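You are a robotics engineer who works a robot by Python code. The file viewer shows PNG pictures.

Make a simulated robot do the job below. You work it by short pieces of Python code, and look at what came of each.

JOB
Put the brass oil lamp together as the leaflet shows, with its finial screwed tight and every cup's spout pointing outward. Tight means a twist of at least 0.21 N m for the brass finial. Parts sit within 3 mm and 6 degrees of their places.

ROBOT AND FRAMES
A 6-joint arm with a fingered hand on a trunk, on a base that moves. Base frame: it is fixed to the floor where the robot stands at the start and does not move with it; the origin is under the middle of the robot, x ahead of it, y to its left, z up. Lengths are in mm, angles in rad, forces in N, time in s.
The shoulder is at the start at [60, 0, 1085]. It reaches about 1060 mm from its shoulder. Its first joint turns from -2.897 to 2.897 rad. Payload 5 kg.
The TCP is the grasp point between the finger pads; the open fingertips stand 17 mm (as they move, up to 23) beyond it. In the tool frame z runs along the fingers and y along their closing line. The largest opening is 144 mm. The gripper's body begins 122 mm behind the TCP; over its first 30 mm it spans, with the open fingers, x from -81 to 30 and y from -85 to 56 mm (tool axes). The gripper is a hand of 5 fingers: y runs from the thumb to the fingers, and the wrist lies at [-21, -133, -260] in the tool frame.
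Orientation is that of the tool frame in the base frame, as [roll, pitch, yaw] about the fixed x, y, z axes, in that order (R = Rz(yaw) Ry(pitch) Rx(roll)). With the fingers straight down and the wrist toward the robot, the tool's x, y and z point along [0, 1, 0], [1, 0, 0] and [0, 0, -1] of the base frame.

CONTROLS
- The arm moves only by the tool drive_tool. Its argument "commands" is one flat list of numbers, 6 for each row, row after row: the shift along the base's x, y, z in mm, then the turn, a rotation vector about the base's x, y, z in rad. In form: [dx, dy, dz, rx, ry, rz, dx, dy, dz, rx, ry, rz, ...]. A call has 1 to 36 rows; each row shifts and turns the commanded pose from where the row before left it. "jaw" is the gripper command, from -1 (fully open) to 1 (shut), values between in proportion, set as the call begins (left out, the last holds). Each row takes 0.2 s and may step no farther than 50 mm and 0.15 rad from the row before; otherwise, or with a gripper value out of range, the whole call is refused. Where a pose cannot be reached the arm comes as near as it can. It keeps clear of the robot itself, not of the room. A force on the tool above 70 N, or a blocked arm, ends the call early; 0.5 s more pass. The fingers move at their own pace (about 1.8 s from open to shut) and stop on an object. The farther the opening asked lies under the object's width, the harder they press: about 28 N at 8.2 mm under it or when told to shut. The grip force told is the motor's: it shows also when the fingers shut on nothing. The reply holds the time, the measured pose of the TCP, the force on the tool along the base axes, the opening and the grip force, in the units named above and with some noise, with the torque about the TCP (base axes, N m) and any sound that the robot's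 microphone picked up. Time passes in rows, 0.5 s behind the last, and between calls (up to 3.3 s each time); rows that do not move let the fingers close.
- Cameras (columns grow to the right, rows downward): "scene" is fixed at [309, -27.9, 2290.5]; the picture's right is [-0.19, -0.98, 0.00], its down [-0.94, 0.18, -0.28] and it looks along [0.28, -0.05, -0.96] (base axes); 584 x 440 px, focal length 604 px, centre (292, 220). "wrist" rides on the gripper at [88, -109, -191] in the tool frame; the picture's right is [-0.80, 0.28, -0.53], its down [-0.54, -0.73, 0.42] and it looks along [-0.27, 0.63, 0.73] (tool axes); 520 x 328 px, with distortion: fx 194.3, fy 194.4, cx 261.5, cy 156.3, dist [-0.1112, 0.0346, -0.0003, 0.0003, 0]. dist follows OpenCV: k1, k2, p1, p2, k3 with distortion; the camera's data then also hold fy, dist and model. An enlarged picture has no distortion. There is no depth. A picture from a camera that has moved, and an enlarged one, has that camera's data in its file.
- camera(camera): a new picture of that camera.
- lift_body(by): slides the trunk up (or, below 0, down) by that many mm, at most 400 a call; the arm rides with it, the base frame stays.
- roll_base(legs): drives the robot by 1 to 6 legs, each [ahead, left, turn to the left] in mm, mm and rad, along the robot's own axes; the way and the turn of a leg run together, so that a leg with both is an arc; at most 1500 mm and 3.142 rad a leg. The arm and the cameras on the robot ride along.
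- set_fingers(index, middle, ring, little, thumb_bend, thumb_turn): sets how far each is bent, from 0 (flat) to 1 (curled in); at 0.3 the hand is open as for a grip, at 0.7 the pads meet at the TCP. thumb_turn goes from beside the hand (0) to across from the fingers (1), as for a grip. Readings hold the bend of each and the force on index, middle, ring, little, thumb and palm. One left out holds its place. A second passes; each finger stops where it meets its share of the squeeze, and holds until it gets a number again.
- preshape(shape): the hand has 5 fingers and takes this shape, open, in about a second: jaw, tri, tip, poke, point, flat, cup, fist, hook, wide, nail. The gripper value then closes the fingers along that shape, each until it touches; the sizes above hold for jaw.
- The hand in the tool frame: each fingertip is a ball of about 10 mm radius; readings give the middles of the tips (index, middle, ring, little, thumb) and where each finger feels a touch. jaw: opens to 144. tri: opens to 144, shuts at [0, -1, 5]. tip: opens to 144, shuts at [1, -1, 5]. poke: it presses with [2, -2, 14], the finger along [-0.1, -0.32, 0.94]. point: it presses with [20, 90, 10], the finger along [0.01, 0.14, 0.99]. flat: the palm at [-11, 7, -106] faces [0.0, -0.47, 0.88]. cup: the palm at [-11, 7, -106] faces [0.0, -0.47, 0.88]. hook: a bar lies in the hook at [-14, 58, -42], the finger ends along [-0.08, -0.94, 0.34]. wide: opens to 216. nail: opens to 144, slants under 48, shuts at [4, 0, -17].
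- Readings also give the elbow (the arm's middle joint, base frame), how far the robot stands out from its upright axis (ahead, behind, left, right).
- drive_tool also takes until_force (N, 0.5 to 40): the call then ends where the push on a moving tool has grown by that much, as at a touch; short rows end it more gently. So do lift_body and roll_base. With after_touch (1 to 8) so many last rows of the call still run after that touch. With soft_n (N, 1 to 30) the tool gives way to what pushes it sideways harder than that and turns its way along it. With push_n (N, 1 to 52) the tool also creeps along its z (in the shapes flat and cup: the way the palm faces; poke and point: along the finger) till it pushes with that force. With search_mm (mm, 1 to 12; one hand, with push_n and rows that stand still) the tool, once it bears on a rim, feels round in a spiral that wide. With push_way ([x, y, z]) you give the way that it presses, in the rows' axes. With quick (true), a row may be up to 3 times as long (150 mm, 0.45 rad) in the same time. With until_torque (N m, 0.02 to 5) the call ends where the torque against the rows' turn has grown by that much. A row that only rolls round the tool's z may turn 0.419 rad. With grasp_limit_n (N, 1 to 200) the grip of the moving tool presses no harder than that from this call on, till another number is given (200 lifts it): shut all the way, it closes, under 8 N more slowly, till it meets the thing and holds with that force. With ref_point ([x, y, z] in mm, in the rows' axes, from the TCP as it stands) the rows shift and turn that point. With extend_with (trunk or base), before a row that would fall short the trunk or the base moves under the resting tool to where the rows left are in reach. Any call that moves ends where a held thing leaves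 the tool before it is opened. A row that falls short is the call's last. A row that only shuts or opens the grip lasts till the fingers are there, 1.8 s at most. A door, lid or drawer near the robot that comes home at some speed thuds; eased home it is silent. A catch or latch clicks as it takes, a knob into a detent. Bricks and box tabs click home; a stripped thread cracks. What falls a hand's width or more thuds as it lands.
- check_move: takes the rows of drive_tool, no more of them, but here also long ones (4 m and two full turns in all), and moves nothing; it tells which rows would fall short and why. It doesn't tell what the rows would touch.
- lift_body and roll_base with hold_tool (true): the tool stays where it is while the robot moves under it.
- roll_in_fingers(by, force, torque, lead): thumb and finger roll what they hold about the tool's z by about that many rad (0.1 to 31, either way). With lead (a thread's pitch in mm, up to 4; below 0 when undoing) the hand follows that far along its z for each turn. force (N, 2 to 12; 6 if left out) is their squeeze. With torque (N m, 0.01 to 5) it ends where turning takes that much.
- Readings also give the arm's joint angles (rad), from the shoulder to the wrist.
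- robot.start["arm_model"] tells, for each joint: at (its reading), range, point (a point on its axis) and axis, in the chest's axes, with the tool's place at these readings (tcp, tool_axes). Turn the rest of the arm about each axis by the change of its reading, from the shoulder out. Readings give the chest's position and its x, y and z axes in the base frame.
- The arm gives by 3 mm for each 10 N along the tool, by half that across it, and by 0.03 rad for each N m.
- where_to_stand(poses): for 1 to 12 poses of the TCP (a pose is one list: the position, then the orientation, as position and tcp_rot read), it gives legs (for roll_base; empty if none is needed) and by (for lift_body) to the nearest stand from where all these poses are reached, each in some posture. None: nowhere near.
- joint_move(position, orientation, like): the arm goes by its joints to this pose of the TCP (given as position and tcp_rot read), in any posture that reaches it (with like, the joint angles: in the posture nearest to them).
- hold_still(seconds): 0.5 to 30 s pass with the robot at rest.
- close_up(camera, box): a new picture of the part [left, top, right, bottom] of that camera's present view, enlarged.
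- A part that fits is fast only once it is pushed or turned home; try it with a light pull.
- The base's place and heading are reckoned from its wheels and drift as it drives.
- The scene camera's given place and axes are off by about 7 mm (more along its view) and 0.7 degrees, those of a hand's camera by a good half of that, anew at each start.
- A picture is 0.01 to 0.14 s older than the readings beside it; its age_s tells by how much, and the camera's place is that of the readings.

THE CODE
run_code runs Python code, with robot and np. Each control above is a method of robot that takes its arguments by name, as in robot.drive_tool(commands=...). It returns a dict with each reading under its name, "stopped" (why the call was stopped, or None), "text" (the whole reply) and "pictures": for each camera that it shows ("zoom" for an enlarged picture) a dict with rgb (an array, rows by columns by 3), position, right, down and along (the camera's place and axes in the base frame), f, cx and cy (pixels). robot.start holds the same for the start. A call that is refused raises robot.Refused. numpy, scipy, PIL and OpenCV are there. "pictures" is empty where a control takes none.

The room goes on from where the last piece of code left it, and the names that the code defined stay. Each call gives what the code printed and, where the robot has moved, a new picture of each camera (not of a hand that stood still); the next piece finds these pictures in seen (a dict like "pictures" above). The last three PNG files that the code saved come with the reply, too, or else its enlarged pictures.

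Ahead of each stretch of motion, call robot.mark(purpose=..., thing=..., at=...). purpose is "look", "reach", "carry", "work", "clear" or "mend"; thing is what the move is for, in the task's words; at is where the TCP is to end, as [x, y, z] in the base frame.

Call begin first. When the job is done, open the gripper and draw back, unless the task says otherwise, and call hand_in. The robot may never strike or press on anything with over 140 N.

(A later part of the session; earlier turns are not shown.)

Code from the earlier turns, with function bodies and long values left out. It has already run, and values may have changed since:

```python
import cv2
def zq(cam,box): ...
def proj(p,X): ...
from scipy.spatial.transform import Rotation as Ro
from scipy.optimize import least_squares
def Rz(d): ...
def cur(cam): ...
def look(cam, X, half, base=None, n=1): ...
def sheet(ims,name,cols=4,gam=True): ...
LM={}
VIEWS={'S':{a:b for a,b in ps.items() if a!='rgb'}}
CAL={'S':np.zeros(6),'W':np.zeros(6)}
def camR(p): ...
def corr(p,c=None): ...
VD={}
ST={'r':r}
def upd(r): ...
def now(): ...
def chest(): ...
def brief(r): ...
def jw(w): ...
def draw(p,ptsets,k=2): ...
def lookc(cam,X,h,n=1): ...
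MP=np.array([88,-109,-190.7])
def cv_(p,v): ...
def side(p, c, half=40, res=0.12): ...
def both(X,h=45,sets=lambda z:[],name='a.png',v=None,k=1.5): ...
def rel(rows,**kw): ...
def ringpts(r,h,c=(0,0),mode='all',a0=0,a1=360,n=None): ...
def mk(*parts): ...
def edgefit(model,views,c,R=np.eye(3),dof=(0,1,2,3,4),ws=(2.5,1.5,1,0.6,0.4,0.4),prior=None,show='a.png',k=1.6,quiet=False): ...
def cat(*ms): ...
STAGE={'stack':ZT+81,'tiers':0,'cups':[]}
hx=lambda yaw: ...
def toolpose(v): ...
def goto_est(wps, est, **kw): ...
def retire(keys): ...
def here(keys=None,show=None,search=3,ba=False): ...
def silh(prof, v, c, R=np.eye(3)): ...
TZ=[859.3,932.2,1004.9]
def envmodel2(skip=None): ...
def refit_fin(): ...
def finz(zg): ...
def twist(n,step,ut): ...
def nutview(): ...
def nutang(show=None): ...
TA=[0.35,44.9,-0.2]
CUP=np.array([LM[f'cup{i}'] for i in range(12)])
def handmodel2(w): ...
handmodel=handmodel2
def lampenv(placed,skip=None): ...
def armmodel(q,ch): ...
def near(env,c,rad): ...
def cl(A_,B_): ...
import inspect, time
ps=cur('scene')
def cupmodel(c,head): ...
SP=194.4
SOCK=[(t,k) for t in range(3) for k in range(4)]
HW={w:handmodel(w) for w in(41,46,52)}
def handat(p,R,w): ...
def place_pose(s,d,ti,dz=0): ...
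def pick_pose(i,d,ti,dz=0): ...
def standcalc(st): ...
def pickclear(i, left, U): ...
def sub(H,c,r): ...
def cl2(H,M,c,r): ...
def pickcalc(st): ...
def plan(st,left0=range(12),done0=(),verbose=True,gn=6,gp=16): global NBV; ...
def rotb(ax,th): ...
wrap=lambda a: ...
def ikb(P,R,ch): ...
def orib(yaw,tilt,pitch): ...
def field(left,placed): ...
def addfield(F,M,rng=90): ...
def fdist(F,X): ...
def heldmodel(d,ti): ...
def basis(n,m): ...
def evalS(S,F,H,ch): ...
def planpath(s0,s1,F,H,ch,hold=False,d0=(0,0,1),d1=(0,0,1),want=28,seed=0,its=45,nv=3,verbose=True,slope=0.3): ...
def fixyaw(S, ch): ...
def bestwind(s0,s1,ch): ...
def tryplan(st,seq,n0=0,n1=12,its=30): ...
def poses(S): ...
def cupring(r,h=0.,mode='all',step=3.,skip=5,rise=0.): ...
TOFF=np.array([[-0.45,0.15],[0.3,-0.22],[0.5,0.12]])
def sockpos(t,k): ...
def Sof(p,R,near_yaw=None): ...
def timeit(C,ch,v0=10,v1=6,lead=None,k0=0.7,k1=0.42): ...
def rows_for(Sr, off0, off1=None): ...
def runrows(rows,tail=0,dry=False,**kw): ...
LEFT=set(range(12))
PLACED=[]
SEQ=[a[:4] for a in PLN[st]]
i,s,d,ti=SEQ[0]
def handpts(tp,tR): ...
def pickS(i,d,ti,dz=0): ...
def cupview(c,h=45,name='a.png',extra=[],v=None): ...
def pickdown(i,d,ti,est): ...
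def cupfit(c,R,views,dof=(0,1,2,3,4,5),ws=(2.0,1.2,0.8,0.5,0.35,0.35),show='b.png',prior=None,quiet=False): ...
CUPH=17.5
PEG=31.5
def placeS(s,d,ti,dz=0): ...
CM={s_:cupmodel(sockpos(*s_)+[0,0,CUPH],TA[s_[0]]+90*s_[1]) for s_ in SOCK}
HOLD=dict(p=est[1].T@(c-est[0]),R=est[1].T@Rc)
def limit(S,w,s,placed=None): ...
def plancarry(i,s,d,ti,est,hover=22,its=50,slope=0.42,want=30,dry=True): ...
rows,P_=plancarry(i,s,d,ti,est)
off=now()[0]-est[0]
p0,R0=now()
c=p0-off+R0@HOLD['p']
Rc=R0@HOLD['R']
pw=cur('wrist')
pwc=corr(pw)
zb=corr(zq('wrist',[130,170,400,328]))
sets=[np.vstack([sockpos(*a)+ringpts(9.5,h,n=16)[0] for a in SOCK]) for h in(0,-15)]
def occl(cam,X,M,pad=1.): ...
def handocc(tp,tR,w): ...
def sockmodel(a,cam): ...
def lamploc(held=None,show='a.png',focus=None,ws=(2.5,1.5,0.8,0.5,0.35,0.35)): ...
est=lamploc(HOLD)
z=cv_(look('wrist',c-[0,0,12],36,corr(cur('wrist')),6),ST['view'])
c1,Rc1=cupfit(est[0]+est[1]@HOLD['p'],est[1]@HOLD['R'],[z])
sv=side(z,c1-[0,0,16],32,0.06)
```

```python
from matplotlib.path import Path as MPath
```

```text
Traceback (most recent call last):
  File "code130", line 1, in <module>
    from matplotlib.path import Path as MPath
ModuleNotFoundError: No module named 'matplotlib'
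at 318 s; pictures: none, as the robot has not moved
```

```python
HMASK=np.zeros((328,520),np.uint8);cv2.fillPoly(HMASK,[np.array([(250,190),(252,172),(272,138),(312,96),(345,97),(520,165),(520,328),(440,328),(358,222),(330,240),(290,260),(262,250),(234,244),(234,210),(262,205)],np.int32)],1)
def inhand(pc,X):
    uv=np.round(proj(pc,X)).astype(int);return HMASK[np.clip(uv[:,1],0,327),np.clip(uv[:,0],0,519)]>0
def sockmodel(a,cam):
    X=sockpos(*a);up=cam[2]>X[2];dn=cam[2]<X[2]-16;parts=[]
    if a not in PLACED:
        parts.append(ringpts(9.4,-0.05,mode='back' if up else 'front',n=48))
        if (cam[2]-X[2])/np.linalg.norm(cam-X)>0.25:parts+=[ringpts(4.4,0,n=36)]
    parts.append(ringpts(9.35,-15.9,mode='back' if dn else 'front',n=48))
    parts.append(silh([(9.5,h) for h in np.linspace(-15,-1,13)],{'position':cam},X))
    P_,T_,N_,M_=mk(*parts);P_=P_+X;ar=-hx(TA[a[0]]+90*a[1]);rel_=P_-X
    ok=~((rel_@ar>7.5)&(rel_[:,2]<-2))
    return P_[ok],T_[ok],N_[ok],M_[ok]
src=inspect.getsource(lamploc).replace("vis=~occl(cam,m[0],cat(*occ,(env[0][k_],env[1][k_])))","vis=~occl(cam,m[0],cat(*occ,(env[0][k_],env[1][k_])),-0.5)&~inhand(pc,m[0])").replace("occ=[handocc(tp,tR,ST['r']['width']+2)]+","occ=[(np.zeros((1,3)),np.zeros(1))]+")
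exec(src);LAMPSRC=src
est=lamploc(HOLD);print('off',now()[0]-est[0]);print(Sof(*est,135)-placeS(s,d,ti))
def heldfit(est,hold,show='b.png',n=6,pr=1.5):
    c=est[0]+est[1]@hold['p'];Rc=est[1]@hold['R'];z=cv_(look('wrist',c-[0,0,12],36,corr(cur('wrist')),n),ST['view']);cam=z['position']
    el=np.degrees(np.arcsin((cam[2]-c[2]+29)/np.linalg.norm(cam-c)));parts=[cupring(20.45),cupring(18.45)]
    hv=min(11+18.5*np.tan(np.radians(el))+2.5,40)
    if hv<28:parts.append(silh([(3.78,-h) for h in np.linspace(max(hv,20),28.6,14)],z,c,Rc))
    m=mk(*parts);H=handmodel(ST['r']['width']);k_=(H[0][:,1]<-15)&(H[0][:,2]>-50)&(H[1]>5)
    vis=~occl(cam,c+m[0]@Rc.T,(est[0]+H[0][k_]@est[1].T,H[1][k_]),0);m=tuple(x[vis] for x in m)
    c1,R1=edgefit(m,[z],c,Rc,dof=range(6),ws=(2.5,1.6,1.0,0.6,0.4,0.3,0.3),prior=[pr]*3+[.2]*3,show=None)
    tipp=c1-PEG*R1[:,2];print('in hand',est[1].T@(c1-est[0]),'was',hold['p'])
    if show:
        sv=side(z,c1-[0,0,16],34,0.075);sheet([draw(sv,[c1+ringpts(2.5,-PEG,n=12)[0]@R1.T,(c1+m[0]@R1.T)[::2],sockpos(*s)+ringpts(4.4,0,n=16)[0]],1)],show)
    return c1,R1
PEG=31.
c1,Rc1=heldfit(est,HOLD);print('tip-socket',c1-PEG*Rc1[:,2]-sockpos(*s))
```

```text
v67 [(0, 2), (1, 2), (2, 1), (2, 2)] dev [0.07 0.47 0.28 2.21 3.32 2.28]
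off [ 0.58 -0.23 -0.89]
[ 0.03  2.13 23.47  0.2  -0.08]
fit c [595.54  -0.37 900.76] tilt(deg) axis xy [ 0.64 -1.08] yaw -178.33 inl [0.87]
in hand [-1.52 -0.96  1.46] was [-1.36 -1.44  1.81]
tip-socket [ 0.09  1.85 10.47]
at 318 s; pictures: a.png, b.png
```

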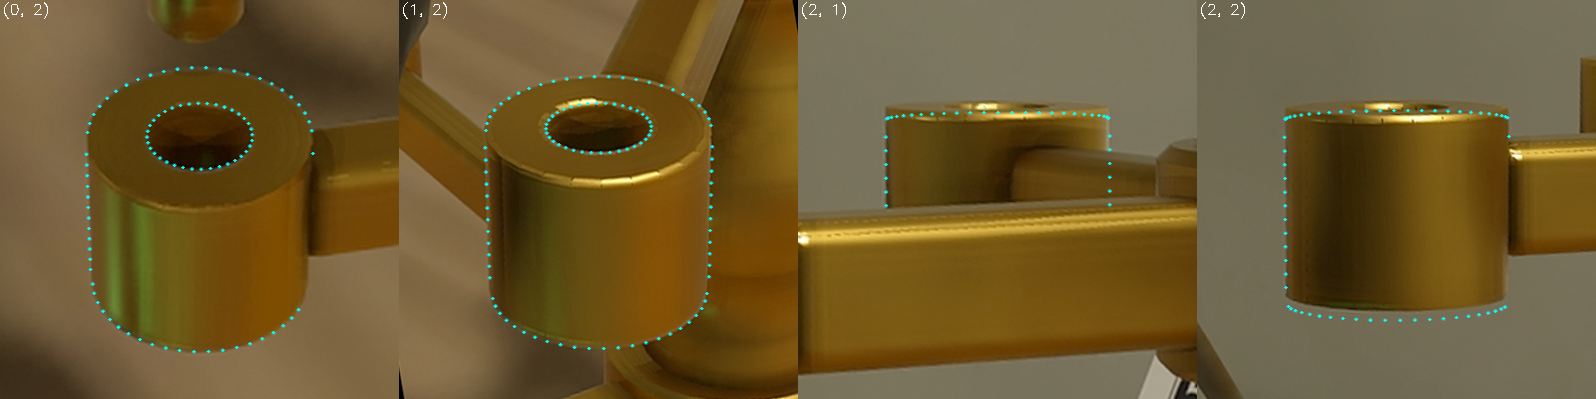

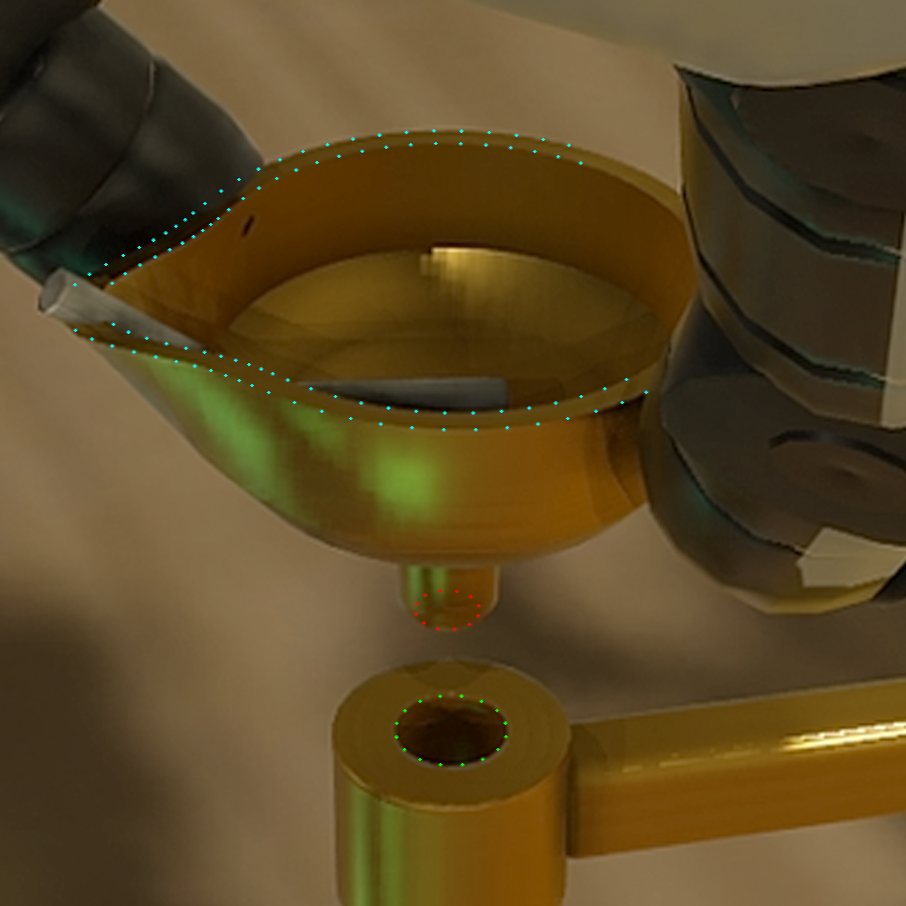

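```python
SOBS={}
def sockrays(name=None,show='a.png',ws=(2,1.2,0.7,0.4,0.3),held=None,minvis=0.3):
    name=name or ST['view'];pw=cur('wrist');pc=cv_(pw,name);cam=pc['position'];ims=[]
    for a in SOCK:
        X=sockpos(*a);dv=(X-cam)/np.linalg.norm(X-cam)
        if dv@pc['along']<0.55:continue
        u,v=proj(pc,X-[0,0,8])
        if not(8<u<512 and 8<v<320):continue
        m=sockmodel(a,cam);env=envmodel2(a);k_=env[0][:,0]<880
        vis=~occl(cam,m[0],cat((env[0][k_],env[1][k_]),*[CM[b] for b in PLACED]),-0.5)&~inhand(pc,m[0])
        if vis.mean()<minvis:continue
        z=look('wrist',X-[0,0,8],19,pc,4)
        if z is None:continue
        z=cv_(z,name);m=tuple(x[vis] for x in m)
        c,_=edgefit((m[0]-X,)+m[1:],[z],X,dof=(0,1,2),ws=ws,prior=[1]*6,show=None,quiet=True)
        d=camR(pc).T@(c-cam);SOBS[(name,a)]=d/np.linalg.norm(d);print(a,c-X)
        sv=side(z,c-[0,0,8],17,0.085);fc=(m[2]*(cam-m[0])).sum(1);ok=(m[3]==0)|((m[3]==1)&(fc>0))|((m[3]==2)&(fc<0))
        im=draw(sv,[[0,0,0],c-X+m[0][ok]],1);cv2.putText(im,str(a),(2,14),0,0.5,(255,255,255),1);ims.append(im)
    if show:sheet(ims,show,4)
sockrays()
SPOS0={a:sockpos(*a) for a in SOCK};SCAM=corr(ps)['position'];TDZ=np.zeros(3)
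def tierBA(prior=1.5):
    names=sorted({n for n,a in SOBS})
    def res(x):
        e=[x[:3]/prior]
        for j,n in enumerate(names):
            d=x[3+6*j:9+6*j];pc=corr(VIEWS[n],CAL['W']+d);R=camR(pc);e.append(d/np.repeat([1.0,1.8],3))
            for (n2,a),dv in SOBS.items():
                if n2==n:
                    r_=SPOS0[a]-SCAM;X=SPOS0[a]+r_/r_[2]*x[a[0]];w=np.cross(X-pc['position'],R@dv)/0.15;e.append(w*np.sqrt(np.log1p(w@w/4)*4/(w@w+1e-9)))
        return np.concatenate(e)
    x=least_squares(res,np.zeros(3+6*len(names))).x;print('tier dz',x[:3],'cost %.1f'%(res(x)@res(x)),{n:x[3+6*j:9+6*j] for j,n in enumerate(names)});return x
x=tierBA()
```

```text
(0, 2) [ 0.06  0.04 -0.09]
(1, 2) [ 0.01  0.11 -0.04]
(2, 1) [-0.03 -0.01 -0.45]
(2, 2) [0.08 0.08 0.76]
tier dz [-0.8  -0.18  0.7 ] cost 12.0 {'v67': array([ 0.07, -0.16, -0.16,  0.06,  0.98,  0.05])}
at 318 s; pictures: a.png
```

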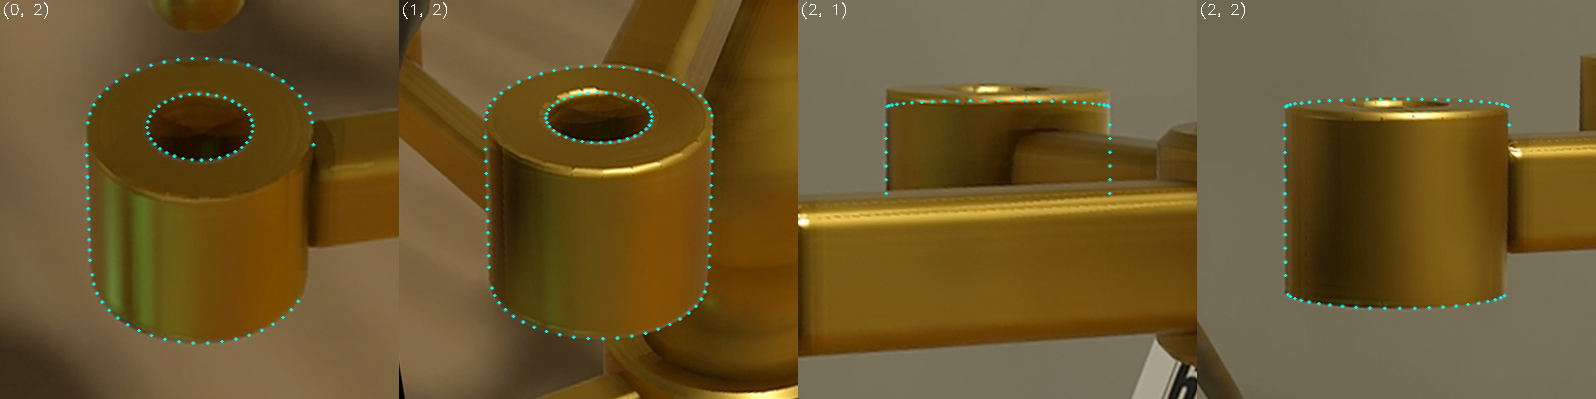

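```python
del SOBS[('v67',(2,1))];x=tierBA()
TZ[:]=[858.3,932.2,1006.2];TOFF[0]=[-0.18,0.15];TOFF[2]=[0.29,0.1]
for a in SOCK:LM['U%d%d'%a]=sockpos(*a)
CM={s_:cupmodel(sockpos(*s_)+[0,0,CUPH],TA[s_[0]]+90*s_[1]) for s_ in SOCK}
for rep in range(2):
    est=lamploc(HOLD);print('off',now()[0]-est[0])
    c1,Rc1=heldfit(est,HOLD);print('tip-socket',c1-PEG*Rc1[:,2]-sockpos(*s))
```

```text
tier dz [-0.86 -0.2   0.68] cost 0.8 {'v67': array([ 0.19, -0.08, -0.07,  0.22,  0.34,  0.45])}
v68 [(0, 2), (1, 2), (2, 1), (2, 2)] dev [ 0.65 -0.36  0.12 -1.34 -1.63  0.5 ]
off [ 0.63  0.3  -0.64]
fit c [595.49  -0.86 900.5 ] tilt(deg) axis xy [ 0.4  -0.78] yaw -178.46 inl [0.84]
in hand [-1.55 -0.93  1.5 ] was [-1.36 -1.44  1.81]
tip-socket [-0.1  1.2 11.2]
v69 [(0, 2), (1, 2), (2, 1), (2, 2)] dev [ 0.65 -0.35  0.14 -1.32 -1.59  0.47]
off [ 0.62  0.28 -0.64]
fit c [595.49  -0.84 900.5 ] tilt(deg) axis xy [ 0.41 -0.77] yaw -178.45 inl [0.86]
in hand [-1.54 -0.92  1.49] was [-1.36 -1.44  1.81]
tip-socket [-0.11  1.21 11.2 ]
at 318 s; pictures: a.png, b.png
```

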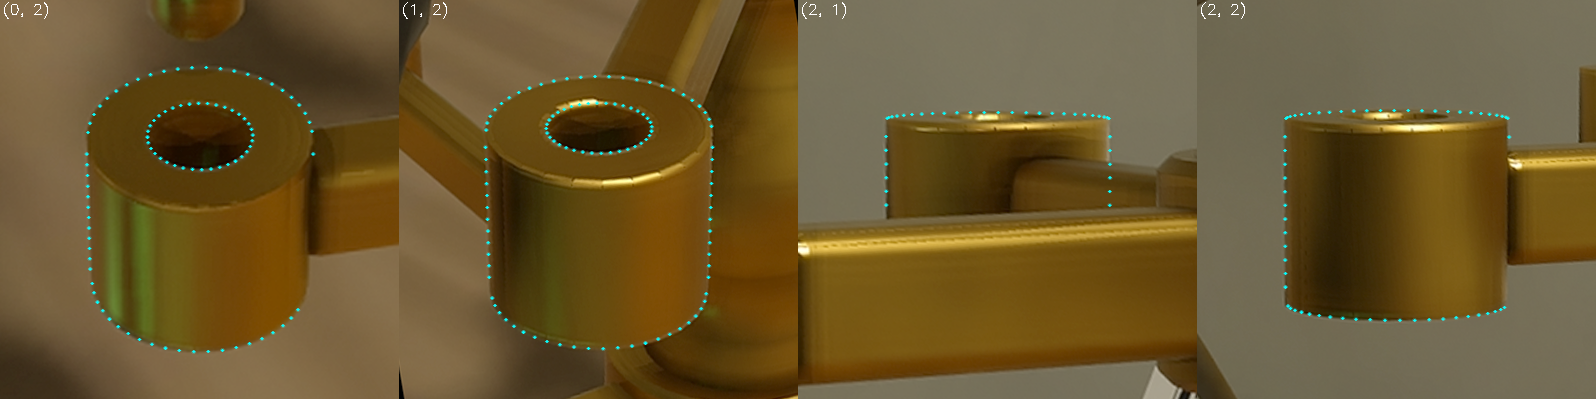

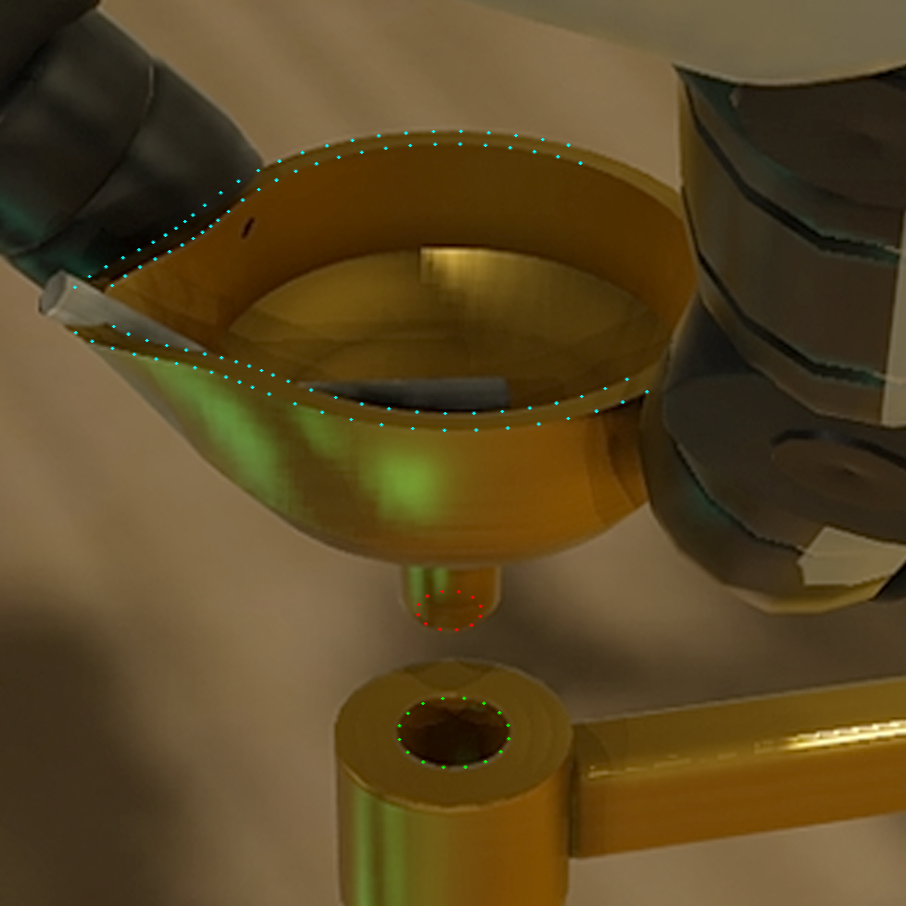

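```python
def lower(c1,Rc1,s,h,gain=1.,lat=None,v=3.,tail=1,rg=1.,**kw):
    # bring the peg tip to h over the socket's top, the cup upright with the spout outward
    Rt=Rz(TA[s[0]]+90*s[1]);rv=Ro.from_matrix(Rt@Rc1.T).as_rotvec()*rg;tip_=c1-PEG*Rc1[:,2];e=sockpos(*s)+[0,0,h]-tip_
    e[:2]=e[:2]*gain if lat is None else lat
    n=max(2,int(np.ceil(abs(e[2])/v)));m=max(1,n//2);rows=np.zeros((n+tail,6));rows[:n,2]=e[2]/n
    lever=ST['est'][0]-tip_;dl=Ro.from_rotvec(rv).apply(lever)-lever
    rows[:m,:3]+=(np.r_[e[:2],0]+dl)/m;rows[:m,3:]=rv/m
    r=upd(robot.drive_tool(commands=[float(x) for x in rows.ravel()],**kw));brief(r);return r
def measure(show=True):
    est=lamploc(HOLD,show='a.png' if show==2 else None);ST['est']=est;c1,Rc1=heldfit(est,HOLD,show='b.png' if show else None)
    HOLD['p']=0.5*HOLD['p']+0.5*est[1].T@(c1-est[0]);HOLD['R']=est[1].T@Rc1
    print('off',now()[0]-est[0],'tip-socket',c1-PEG*Rc1[:,2]-sockpos(*s),'rim-socket',c1-sockpos(*s),'spout err %.1f'%((np.degrees(np.arctan2(Rc1[1,0],Rc1[0,0]))-TA[s[0]]-90*s[1]+180)%360-180));return c1,Rc1
ST['est']=est
lower(c1,Rc1,s,2.5,gain=0.2,until_force=3)
c1,Rc1=measure()
```

```text
t 318.8 pos [593.7, -2.7, 891.1] F [-1.2, 0.6, -0.6] T [-0.02, -0.02, 0.01] w 35.9 grip 5.3 ff 4.3 4.3 tips [0.0, 27.4, 6.1] [-0.8, -30.1, 4.0] stopped None
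   ['touch: [[1.1, 20.0, 5.0], -, -, -, [-1.3, -20.9, 4.2]]', "joints allow a turn about the tool's z of: [1.047, -1.396]"]
v70 [(0, 2), (1, 2), (2, 1), (2, 2)] dev [ 0.44  0.27 -0.13 -0.07 -2.07  1.4 ]
fit c [594.95  -1.57 891.65] tilt(deg) axis xy [-0.36  0.54] yaw -179.53 inl [0.86]
in hand [-1.45 -0.99  1.54] was [-1.36 -1.44  1.81]
off [ 0.88 -0.43 -1.17] tip-socket [-0.22 -0.22  2.35] rim-socket [-0.42  0.07 33.35] spout err 0.1
at 319 s; pictures: scene, wrist, b.png
```

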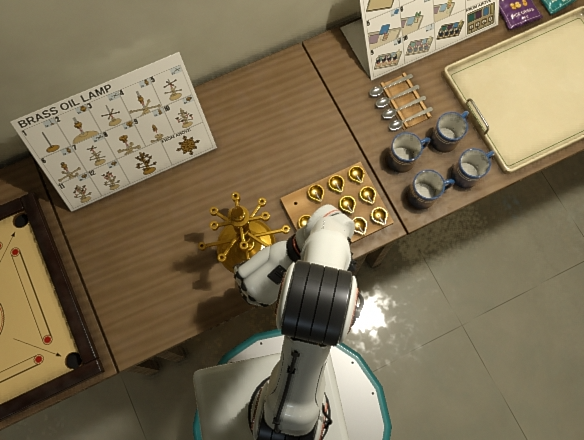

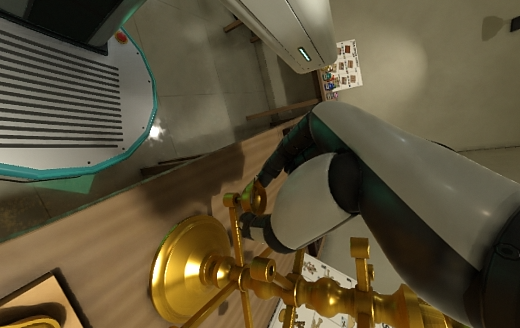

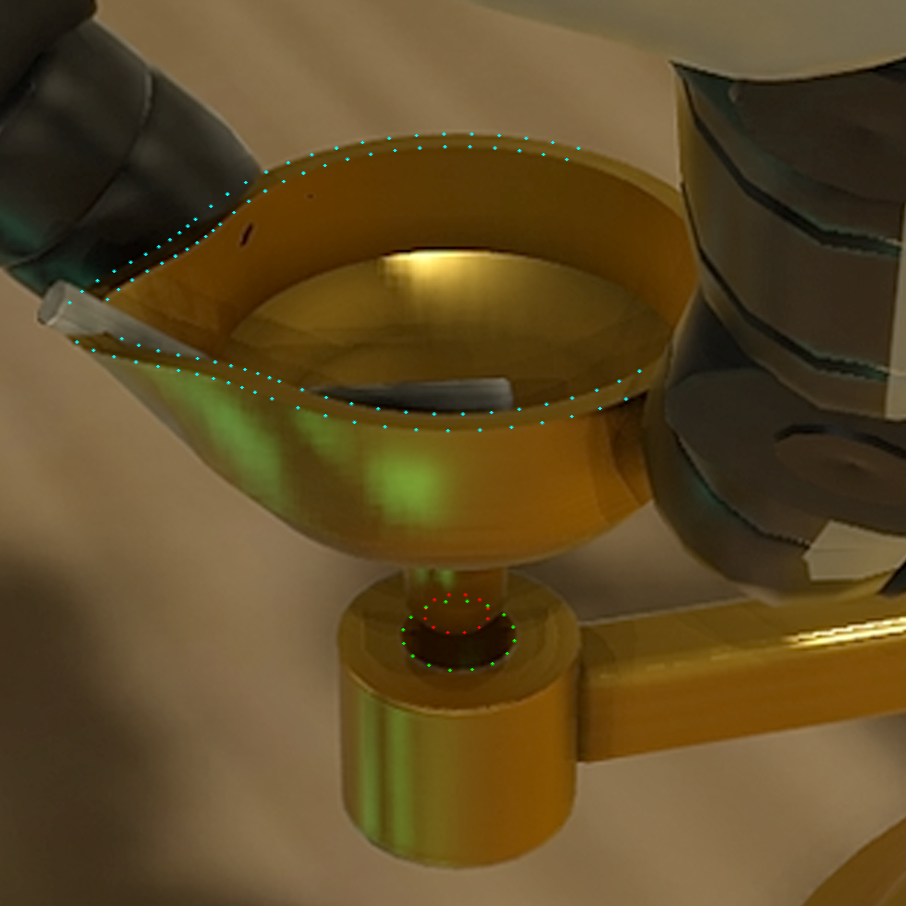

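```python
lower(c1,Rc1,s,-16,gain=0.7,rg=0.5,until_force=2.5,tail=0)
c1,Rc1=measure()
```

```text
t 320.8 pos [593.6, -1.9, 874.7] F [-1.5, -0.6, -0.2] T [0.03, 0.05, -0.01] w 37.6 grip 6.1 ff 6.3 5.3 tips [0.3, 26.9, 5.4] [-0.8, -29.6, 3.8] stopped stopped in row 7: the force on the tool changed by as much as was asked; the commanded pose now lies on the row's line, as far along as the tool got
   ['touch: [[0.4, 19.7, 5.0], -, -, -, [-1.7, -19.9, 4.7]]', "joints allow a turn about the tool's z of: [1.047, -1.571]", "stopped in row 7: the force on the tool changed by as much as was asked; the commanded pose now lies on the row's line, as far along as the tool got"]
v71 [(0, 2), (1, 2), (2, 1), (2, 2)] dev [0.73 0.2  0.3  1.55 0.91 1.57]
fit c [596.35  -1.25 876.88] tilt(deg) axis xy [1.1  1.83] yaw -178.65 inl [0.85]
in hand [-1.98 -0.59  1.2 ] was [-1.4  -1.21  1.67]
off [-0.68  0.55 -2.25] tip-socket [  0.38  -0.61 -12.4 ] rim-socket [ 0.98  0.38 18.58] spout err 1.0
at 321 s; pictures: scene, wrist, b.png
```

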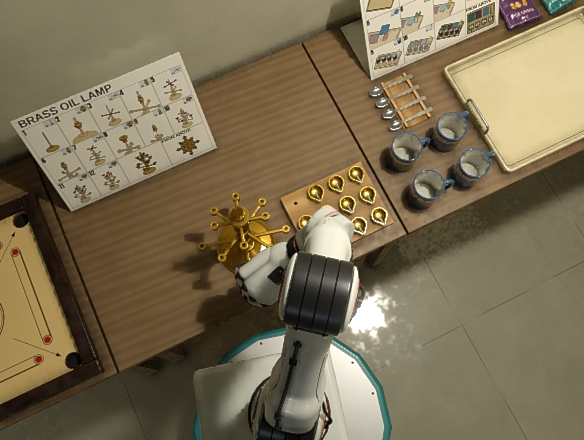

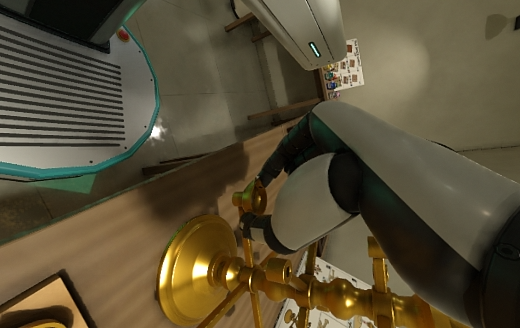

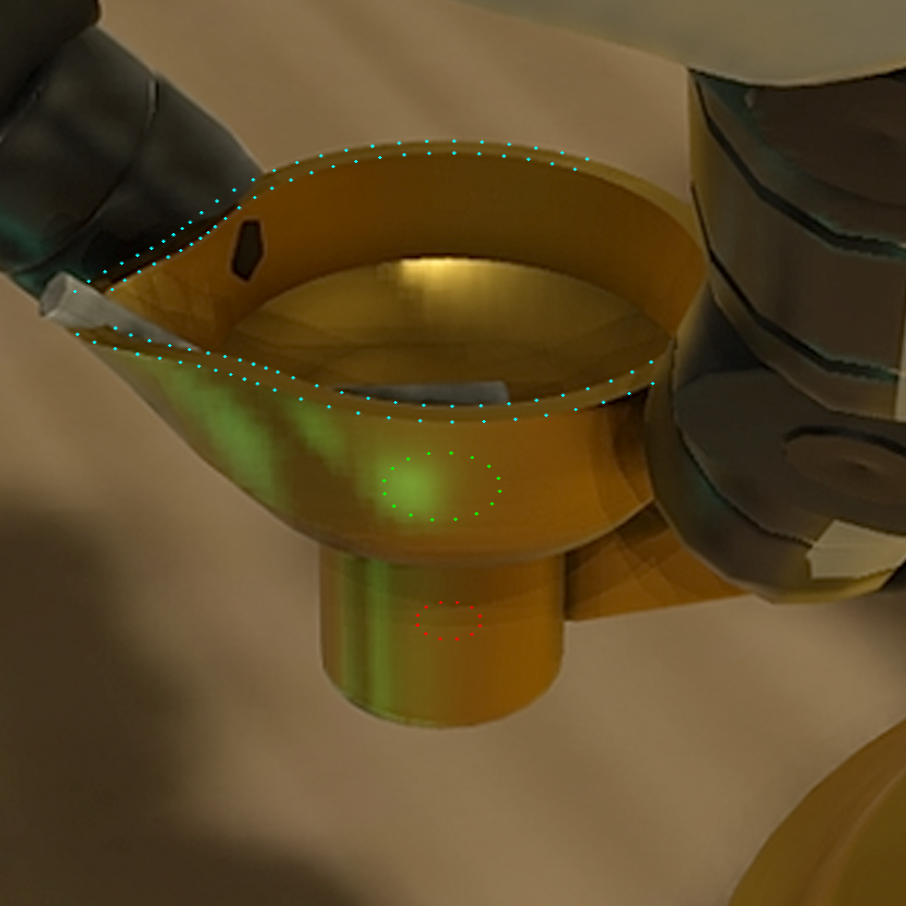

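```python
robot.mark(purpose='clear',thing='cup',at=[float(x) for x in now()[0]+[0,-20,25]])
rel([[0]]*2,jaw=jw(46))
PLACED.append(s)
c1,Rc1=measure(2)
```

```text
t 322.5 pos [593.3, -4.4, 874.3] F [-0.2, 0.1, 0.0] T [-0.01, -0.01, 0.04] w 46.3 grip 0.1 ff 0.1 0.0 tips [0.1, 33.4, 6.3] [0.6, -33.4, 3.7] stopped None
   ['mean force: [-0.18, -0.09, -0.03]', "joints allow a turn about the tool's z of: [1.047, -1.571]"]
v72 [(0, 2), (1, 2), (2, 1), (2, 2)] dev [ 0.42  0.28  0.97  2.35 -0.61  1.9 ]
fit c [595.89  -1.96 876.62] tilt(deg) axis xy [ 0.12 -0.02] yaw -178.31 inl [0.92]
in hand [-1.69 -0.48  1.29] was [-1.69 -0.9   1.44]
off [-0.75 -1.31 -2.62] tip-socket [  0.46  -0.32 -12.68] rim-socket [ 0.52 -0.33 18.32] spout err 1.3
at 322 s; pictures: scene, wrist, a.png, b.png
```

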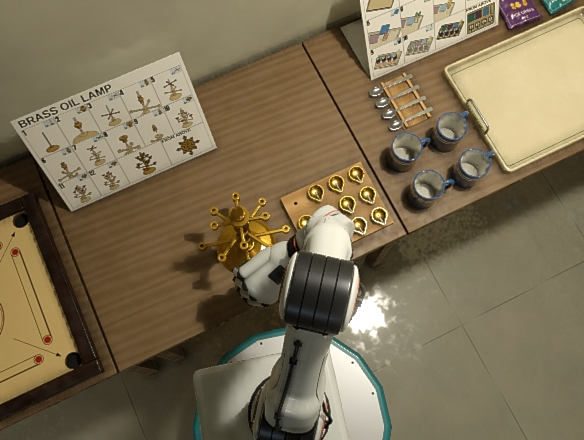

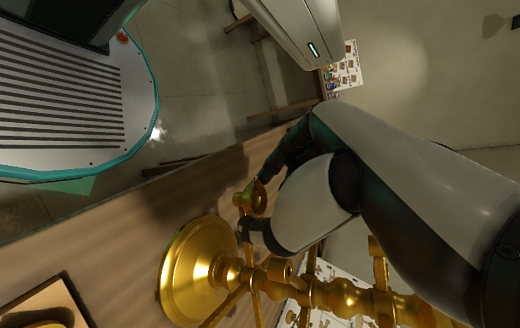

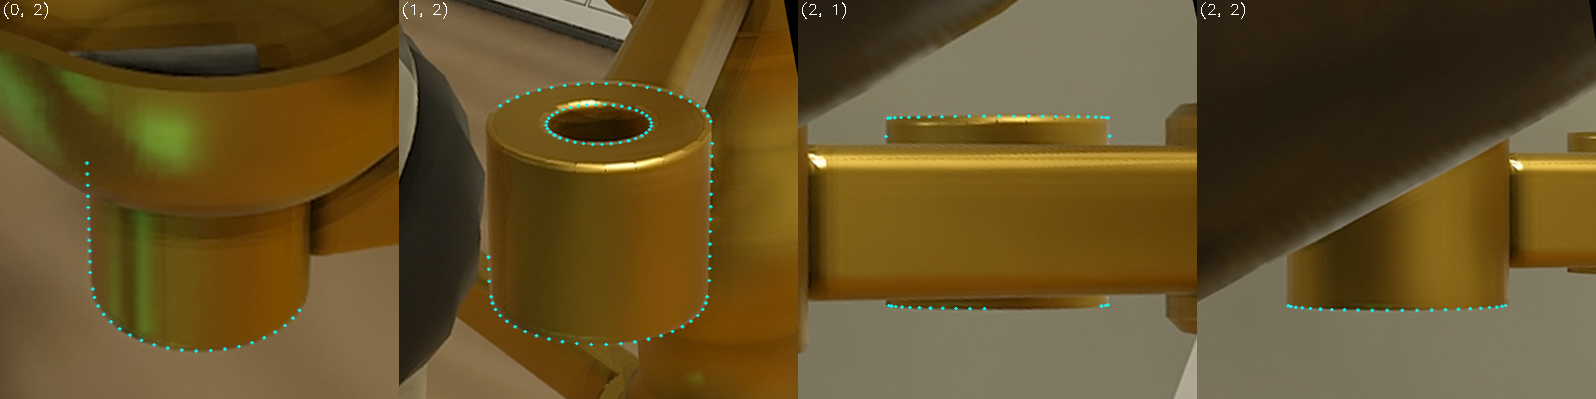

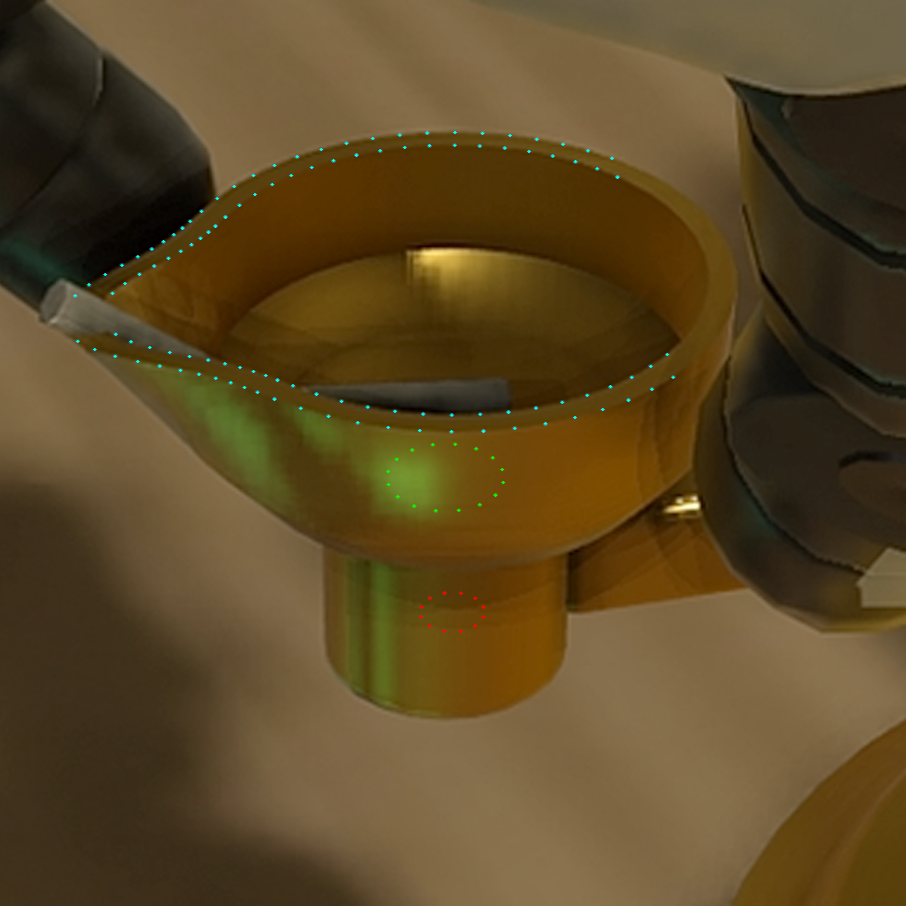

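```python
CUPH=18.;GD=3.0
CM={s_:cupmodel(sockpos(*s_)+[0,0,CUPH],TA[s_[0]]+90*s_[1]) for s_ in SOCK}
STAGE['cups']=[];bare=envmodel2()
def planreach(i,d,ti,est,up=13,hover=22,its=50,slope=0.42,want=30,dry=True,off1=np.array([-0.3,0.0,-1.5]),seed=0):
    sa=Sof(*est);a=sa.copy();a[2]+=up;b=bestwind(a,pickS(i,d,ti,hover),chest());F=field(LEFT,PLACED);H=HW[46]
    C=planpath(a,b,F,H,chest(),False,its=its,slope=slope,want=want,seed=seed)
    Sr=timeit(C,chest(),v0=4,v1=4,lead=sa,k0=0.7,k1=0.45)
    rows,P_,Rr=rows_for(Sr,now()[0]-est[0],off1);print('clear',np.round(evalS(Sr,F,H,chest())[0]).astype(int).tolist());print(np.round(Sr[:6]-sa).tolist(),np.round(Sr[-5:]-b).tolist())
    if dry:runrows(rows,dry=True)
    return rows,P_
N=1;i,s,d,ti=SEQ[N];print(SEQ[N])
rows,P_=planreach(i,d,ti,ST['est'])
```

```text
(5, (0, 0), 45, -30)
J 11.7 rows 9.0 viol 0.2 minmarg 0.19 zmax 909 c [6, 11, 21, 30, 32, 31, 34, 35, 35, 35, 35, 35, 32, 21, 16]
clear [3, 3, 8, 18, 32, 31, 33, 35, 35, 35, 34, 23, 18, 16, 13]
[[0.0, 0.0, 0.0, 0.0, 0.0], [0.0, 0.0, 6.0, 0.0, 0.0], [-1.0, -0.0, 17.0, 0.0, 0.0], [-17.0, -8.0, 30.0, 1.0, 0.0], [-32.0, -40.0, 36.0, 6.0, -0.0], [-9.0, -75.0, 31.0, 10.0, -3.0]] [[-21.0, 15.0, 29.0, -0.0, 0.0], [-10.0, 7.0, 19.0, -0.0, 0.0], [-4.0, 3.0, 11.0, -0.0, 0.0], [-1.0, 1.0, 5.0, -0.0, 0.0], [0.0, 0.0, 0.0, 0.0, 0.0]]
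14 rows every row is in reach
fingertips at the last pose, as now bent (base frame): [[712.0, -205.0, 813.0], [733.0, -248.0, 882.0], [743.0, -239.0, 905.0], [750.0, -231.0, 921.0], [768.0, -239.0, 814.0]]
at 322 s; pictures: scene, wrist
```

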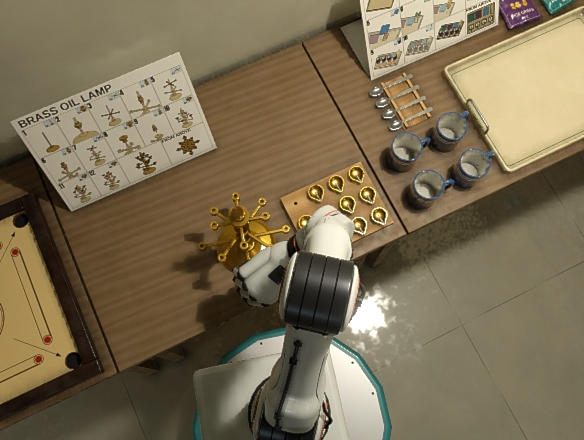

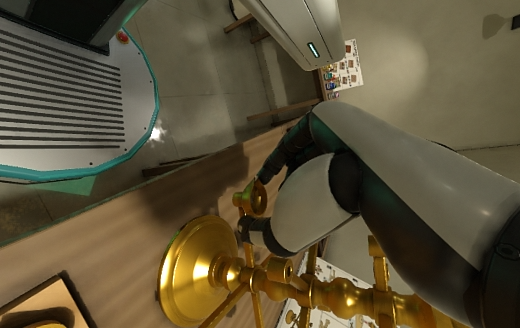

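```python
def cupkeys():return ['cup%d'%j for j in LEFT]
def doreach():
    global est
    robot.mark(purpose='reach',thing='cup',at=[float(x) for x in poses(pickS(i,d,ti))[0]])
    runrows(rows,tail=1,jaw=jw(46));print('arrival err',now()[0]-P_[-1]);ST['err']=now()[0]-P_[-1]
    est=here(cupkeys(),show='b.png');print('off',now()[0]-est[0],'S-pick',Sof(*est,SP-d)-pickS(i,d,ti))
doreach()
zs=lookc('scene',sockpos(0,2)+[0,0,CUPH],36,4);c_,R_=cupfit(sockpos(0,2)+[0,0,CUPH],Rz(180),[zs],dof=(0,1,5),show='a.png');print(c_-sockpos(0,2))
```

```text
t 325.6 pos [738.1, -225.5, 815.7] F [0.0, -0.2, -1.4] T [-0.01, 0.01, 0.02] w 46.3 grip 0.0 ff 0.0 0.0 tips [0.1, 33.4, 6.3] [0.0, -34.6, 4.2] stopped None
   ["joints allow a turn about the tool's z of: [1.222, -6.283]"]
arrival err [ 0.31 -0.36 -0.97]
cup1 [ 1.1 -0.8] q0.70; cup2 [ 1.  -0.5] q0.91; cup3 [ 1.  -0.3] q0.41; cup4 [ 1.3 -0.8] q0.75; cup5 [ 1.3 -0.6] q0.79; cup6 [ 1.2 -0.4] q0.88; cup7 [ 1.2 -0.2] q0.94; cup8 [ 1.5 -0.7] q0.88; cup9 [ 1.6 -0.7] q0.85; cup10 [ 1.3 -0.3] q0.83; cup11 [ 1.4 -0.2] q0.89
v73 landmarks 11 dev [ 0.37 -1.21  0.06  0.18  0.16  0.08] cost 6.3
off [-0.37 -1.51 -2.04] S-pick [ 0.37  1.19 21.58 -0.13 -0.22]
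fit c [596.05  -2.03 876.3 ] tilt(deg) axis xy [0. 0.] yaw -178.08 inl [0.75]
[ 0.68 -0.4  18.  ]
at 326 s; pictures: scene, wrist, b.png, a.png
```

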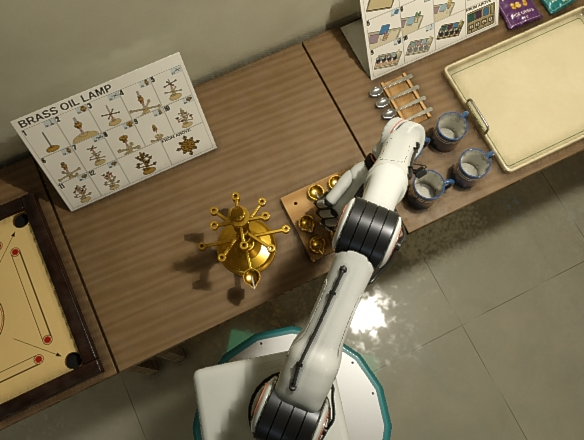

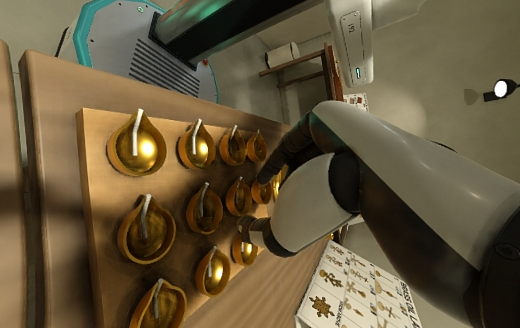

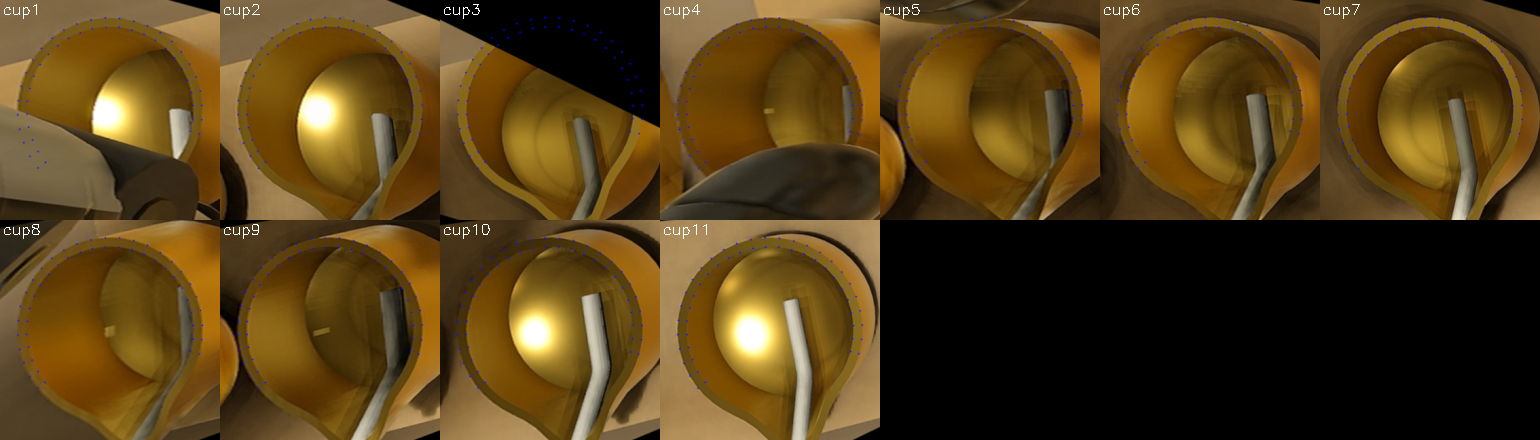

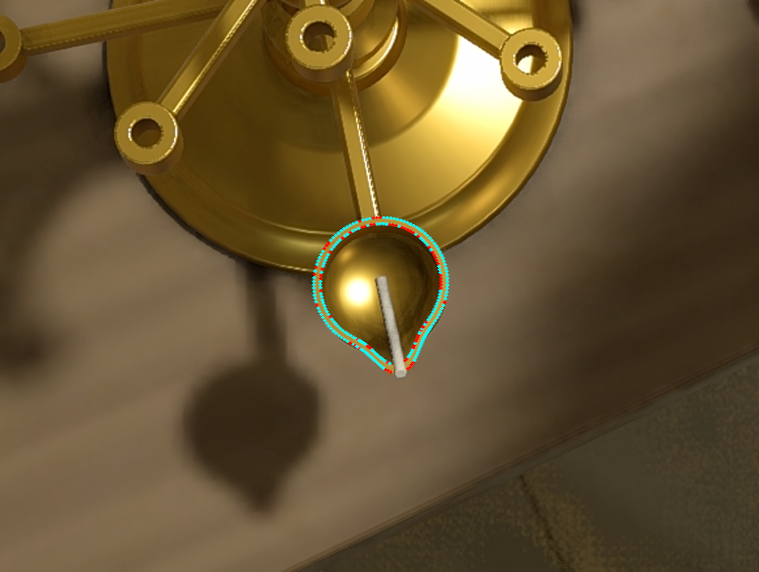

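```python
def dograsp():
    global est,HOLD
    S=pickS(i,d,ti);p,R=poses(S);pm=p.copy();pm[2]+=0.55*(est[0][2]-p[2])
    goto_est([(pm,R),(p,R)],est,v=5,tail=1,until_force=4)
    est=here(cupkeys());e=Sof(*est,S[3])-S;print('at',e)
    if np.abs(e[:2]).max()>1.5 or abs(e[2])>1.3:cupview(CUP[i]);return False
    closecup();return True
def closecup():
    global est,HOLD
    rel([[0]]*6,jaw=1,grasp_limit_n=12);LEFT.discard(i);retire(['cup%d'%i])
    if len(LEFT)>=2:est=here(cupkeys())
    else:
        name='v%d'%len(VIEWS);pw=cur('wrist');VIEWS[name]={a:b for a,b in pw.items() if a!='rgb'};VD[name]=VD[ST['view']];ST['view']=name;est=toolpose(name)
    HOLD=dict(p=est[1].T@(CUP[i]-est[0]),R=est[1].T@Rz(SP));c,Rc=heldfit(est,HOLD,pr=0.5);print('moved',c-CUP[i])
    HOLD=dict(p=est[1].T@(c-est[0]),R=est[1].T@Rc)
if dograsp():rows,P_=plancarry(i,s,d,ti,est)
```

```text
t 327.5 pos [738.0, -225.5, 797.8] F [0.3, 0.0, -0.9] T [0.0, -0.02, -0.02] w 46.3 grip 0.0 ff 0.1 0.1 tips [0.1, 33.4, 6.3] [0.0, -34.6, 4.2] stopped None
   ["joints allow a turn about the tool's z of: [1.396, -2.094]"]
   err [0.28 1.16 3.67] [-4.43 -3.4   6.13] q [ 0.6   1.06  1.33 -0.22  1.83  2.15]
v74 landmarks 8 dev [ 0.35  0.26 -0.13  1.96  0.45 -1.66] cost 7.1
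at [ 0.26 -0.06  1.16  0.23  0.09]
t 329.5 pos [738.1, -225.4, 797.7] F [-0.1, 0.9, 0.2] T [0.01, 0.03, -0.01] w 35.1 grip 11.7 ff 12.1 12.1 tips [0.3, 26.8, 5.9] [0.8, -28.0, 3.8] stopped None
   ['mean force: [-0.03, 0.13, -0.07]', 'touch: [[0.6, 19.9, 4.9], -, -, -, [-0.8, -19.9, 4.5]]', "joints allow a turn about the tool's z of: [1.396, -2.094]"]
v75 landmarks 7 dev [ 0.61  0.39 -0.    1.91  0.53 -1.67] cost 8.5
fit c [ 739.39 -223.14  794.65] tilt(deg) axis xy [-0.24  0.11] yaw -163.94 inl [0.75]
in hand [-0.35  0.05  3.38] was [-0.34  0.07  3.38]
moved [ 0.02 -0.    0.  ]
J 24.8 rows 22.7 viol 0.0 minmarg 0.68 zmax 908 c [7, 20, 29, 35, 35, 35, 35, 35, 35, 33, 32, 32, 30, 16, 7]
clear [-12, -8, 1, 18, 28, 34, 35, 35, 35, 35, 35, 35, 35, 35, 35, 35, 35, 35, 33, 32, 32, 32, 33, 30, 21, 15, 12, 8, 3]
[[ 11. -35.  13. -10.   0.]
 [  8. -22.  12.  -6.   0.]
 [  5. -13.  11.  -3.   0.]
 [  2.  -6.   8.  -1.   0.]
 [  1.  -1.   4.  -0.   0.]
 [  0.   0.   0.   0.   0.]]
28 rows every row is in reach
fingertips at the last pose, as now bent (base frame): [[824.0, -20.0, 894.0], [825.0, 28.0, 977.0], [811.0, 20.0, 996.0], [802.0, 13.0, 1011.0], [786.0, 20.0, 895.0]]
at 330 s; pictures: scene, wrist, b.png
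```

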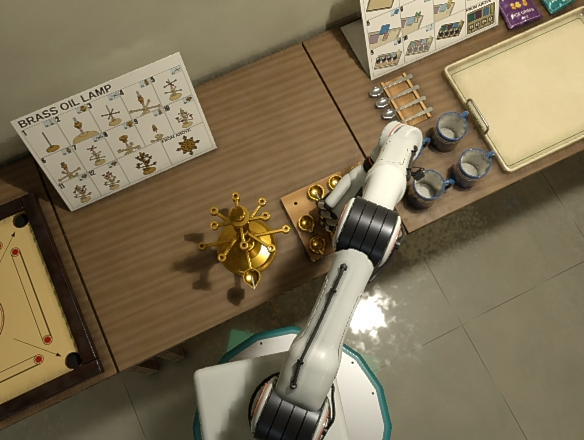

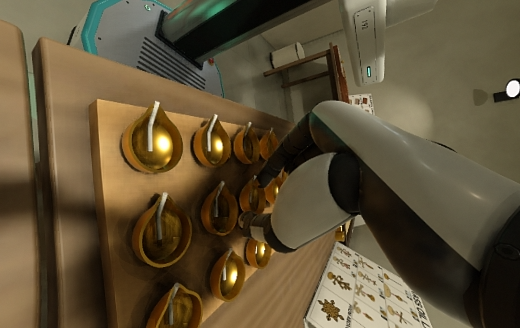

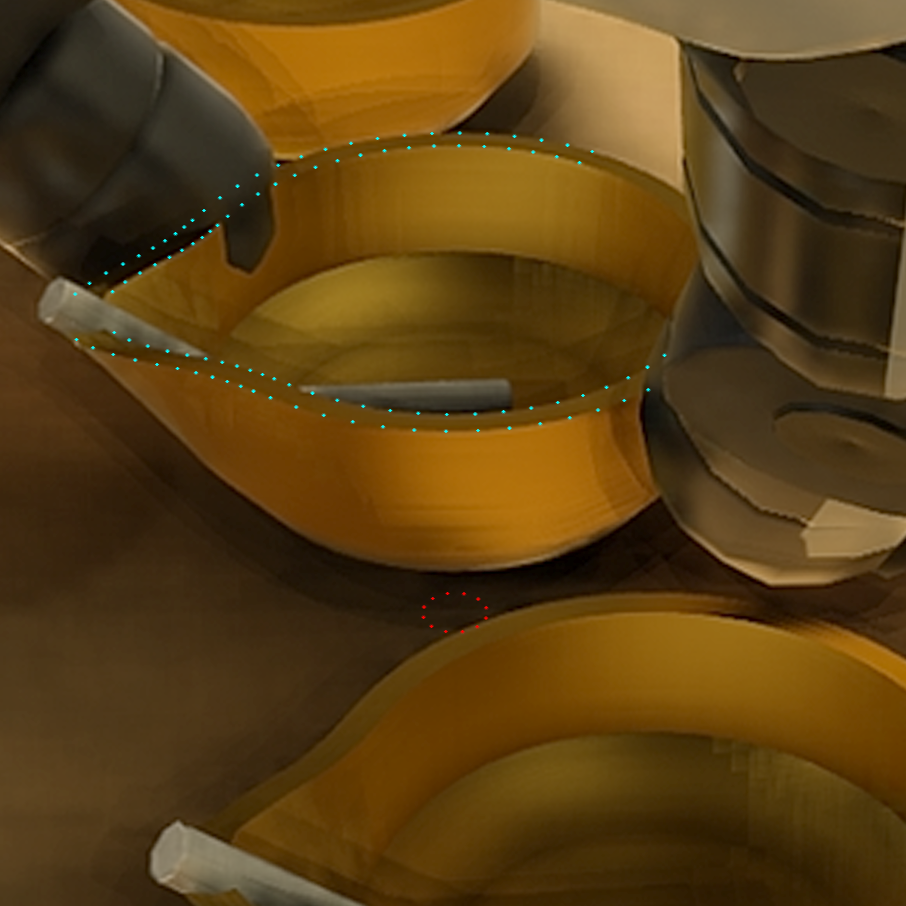

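```python
def docarry():
    global c1,Rc1
    robot.mark(purpose='carry',thing='cup',at=[float(x) for x in poses(placeS(s,d,ti))[0]])
    runrows(rows,tail=2);ST['err']=now()[0]-P_[-1];print('arrival err',ST['err'],chest())
    c1,Rc1=measure(2)
docarry()
```

```text
t 336.4 pos [807.6, 2.4, 898.4] F [0.7, 0.4, -0.2] T [-0.02, -0.03, 0.0] w 35.1 grip 12.0 ff 12.0 12.0 tips [0.3, 26.8, 5.9] [0.8, -28.0, 3.8] stopped None
   ['mean force: [-0.24, 0.07, -0.59]', 'touch: [[1.2, 18.9, 5.3], -, -, -, [-1.1, -20.8, 4.9]]', "joints allow a turn about the tool's z of: [1.396, -2.967]"]
arrival err [ 0.88  1.42 -1.72] [ 217.8  -26.6 1164.6]
v76 [(0, 0), (1, 0), (2, 0), (2, 3)] dev [-0.32  1.15  0.08  4.57  3.63  1.2 ]
fit c [805.6   -2.61 897.49] tilt(deg) axis xy [ 1.52 -1.36] yaw 1.30 inl [0.55]
in hand [-0.32  0.88  3.12] was [-0.35  0.05  3.38]
off [ 1.37  3.03 -1.59] tip-socket [-0.59 -1.71  8.21] rim-socket [ 0.23 -2.45 39.19] spout err 0.9
at 336 s; pictures: scene, wrist, a.png, b.png
```

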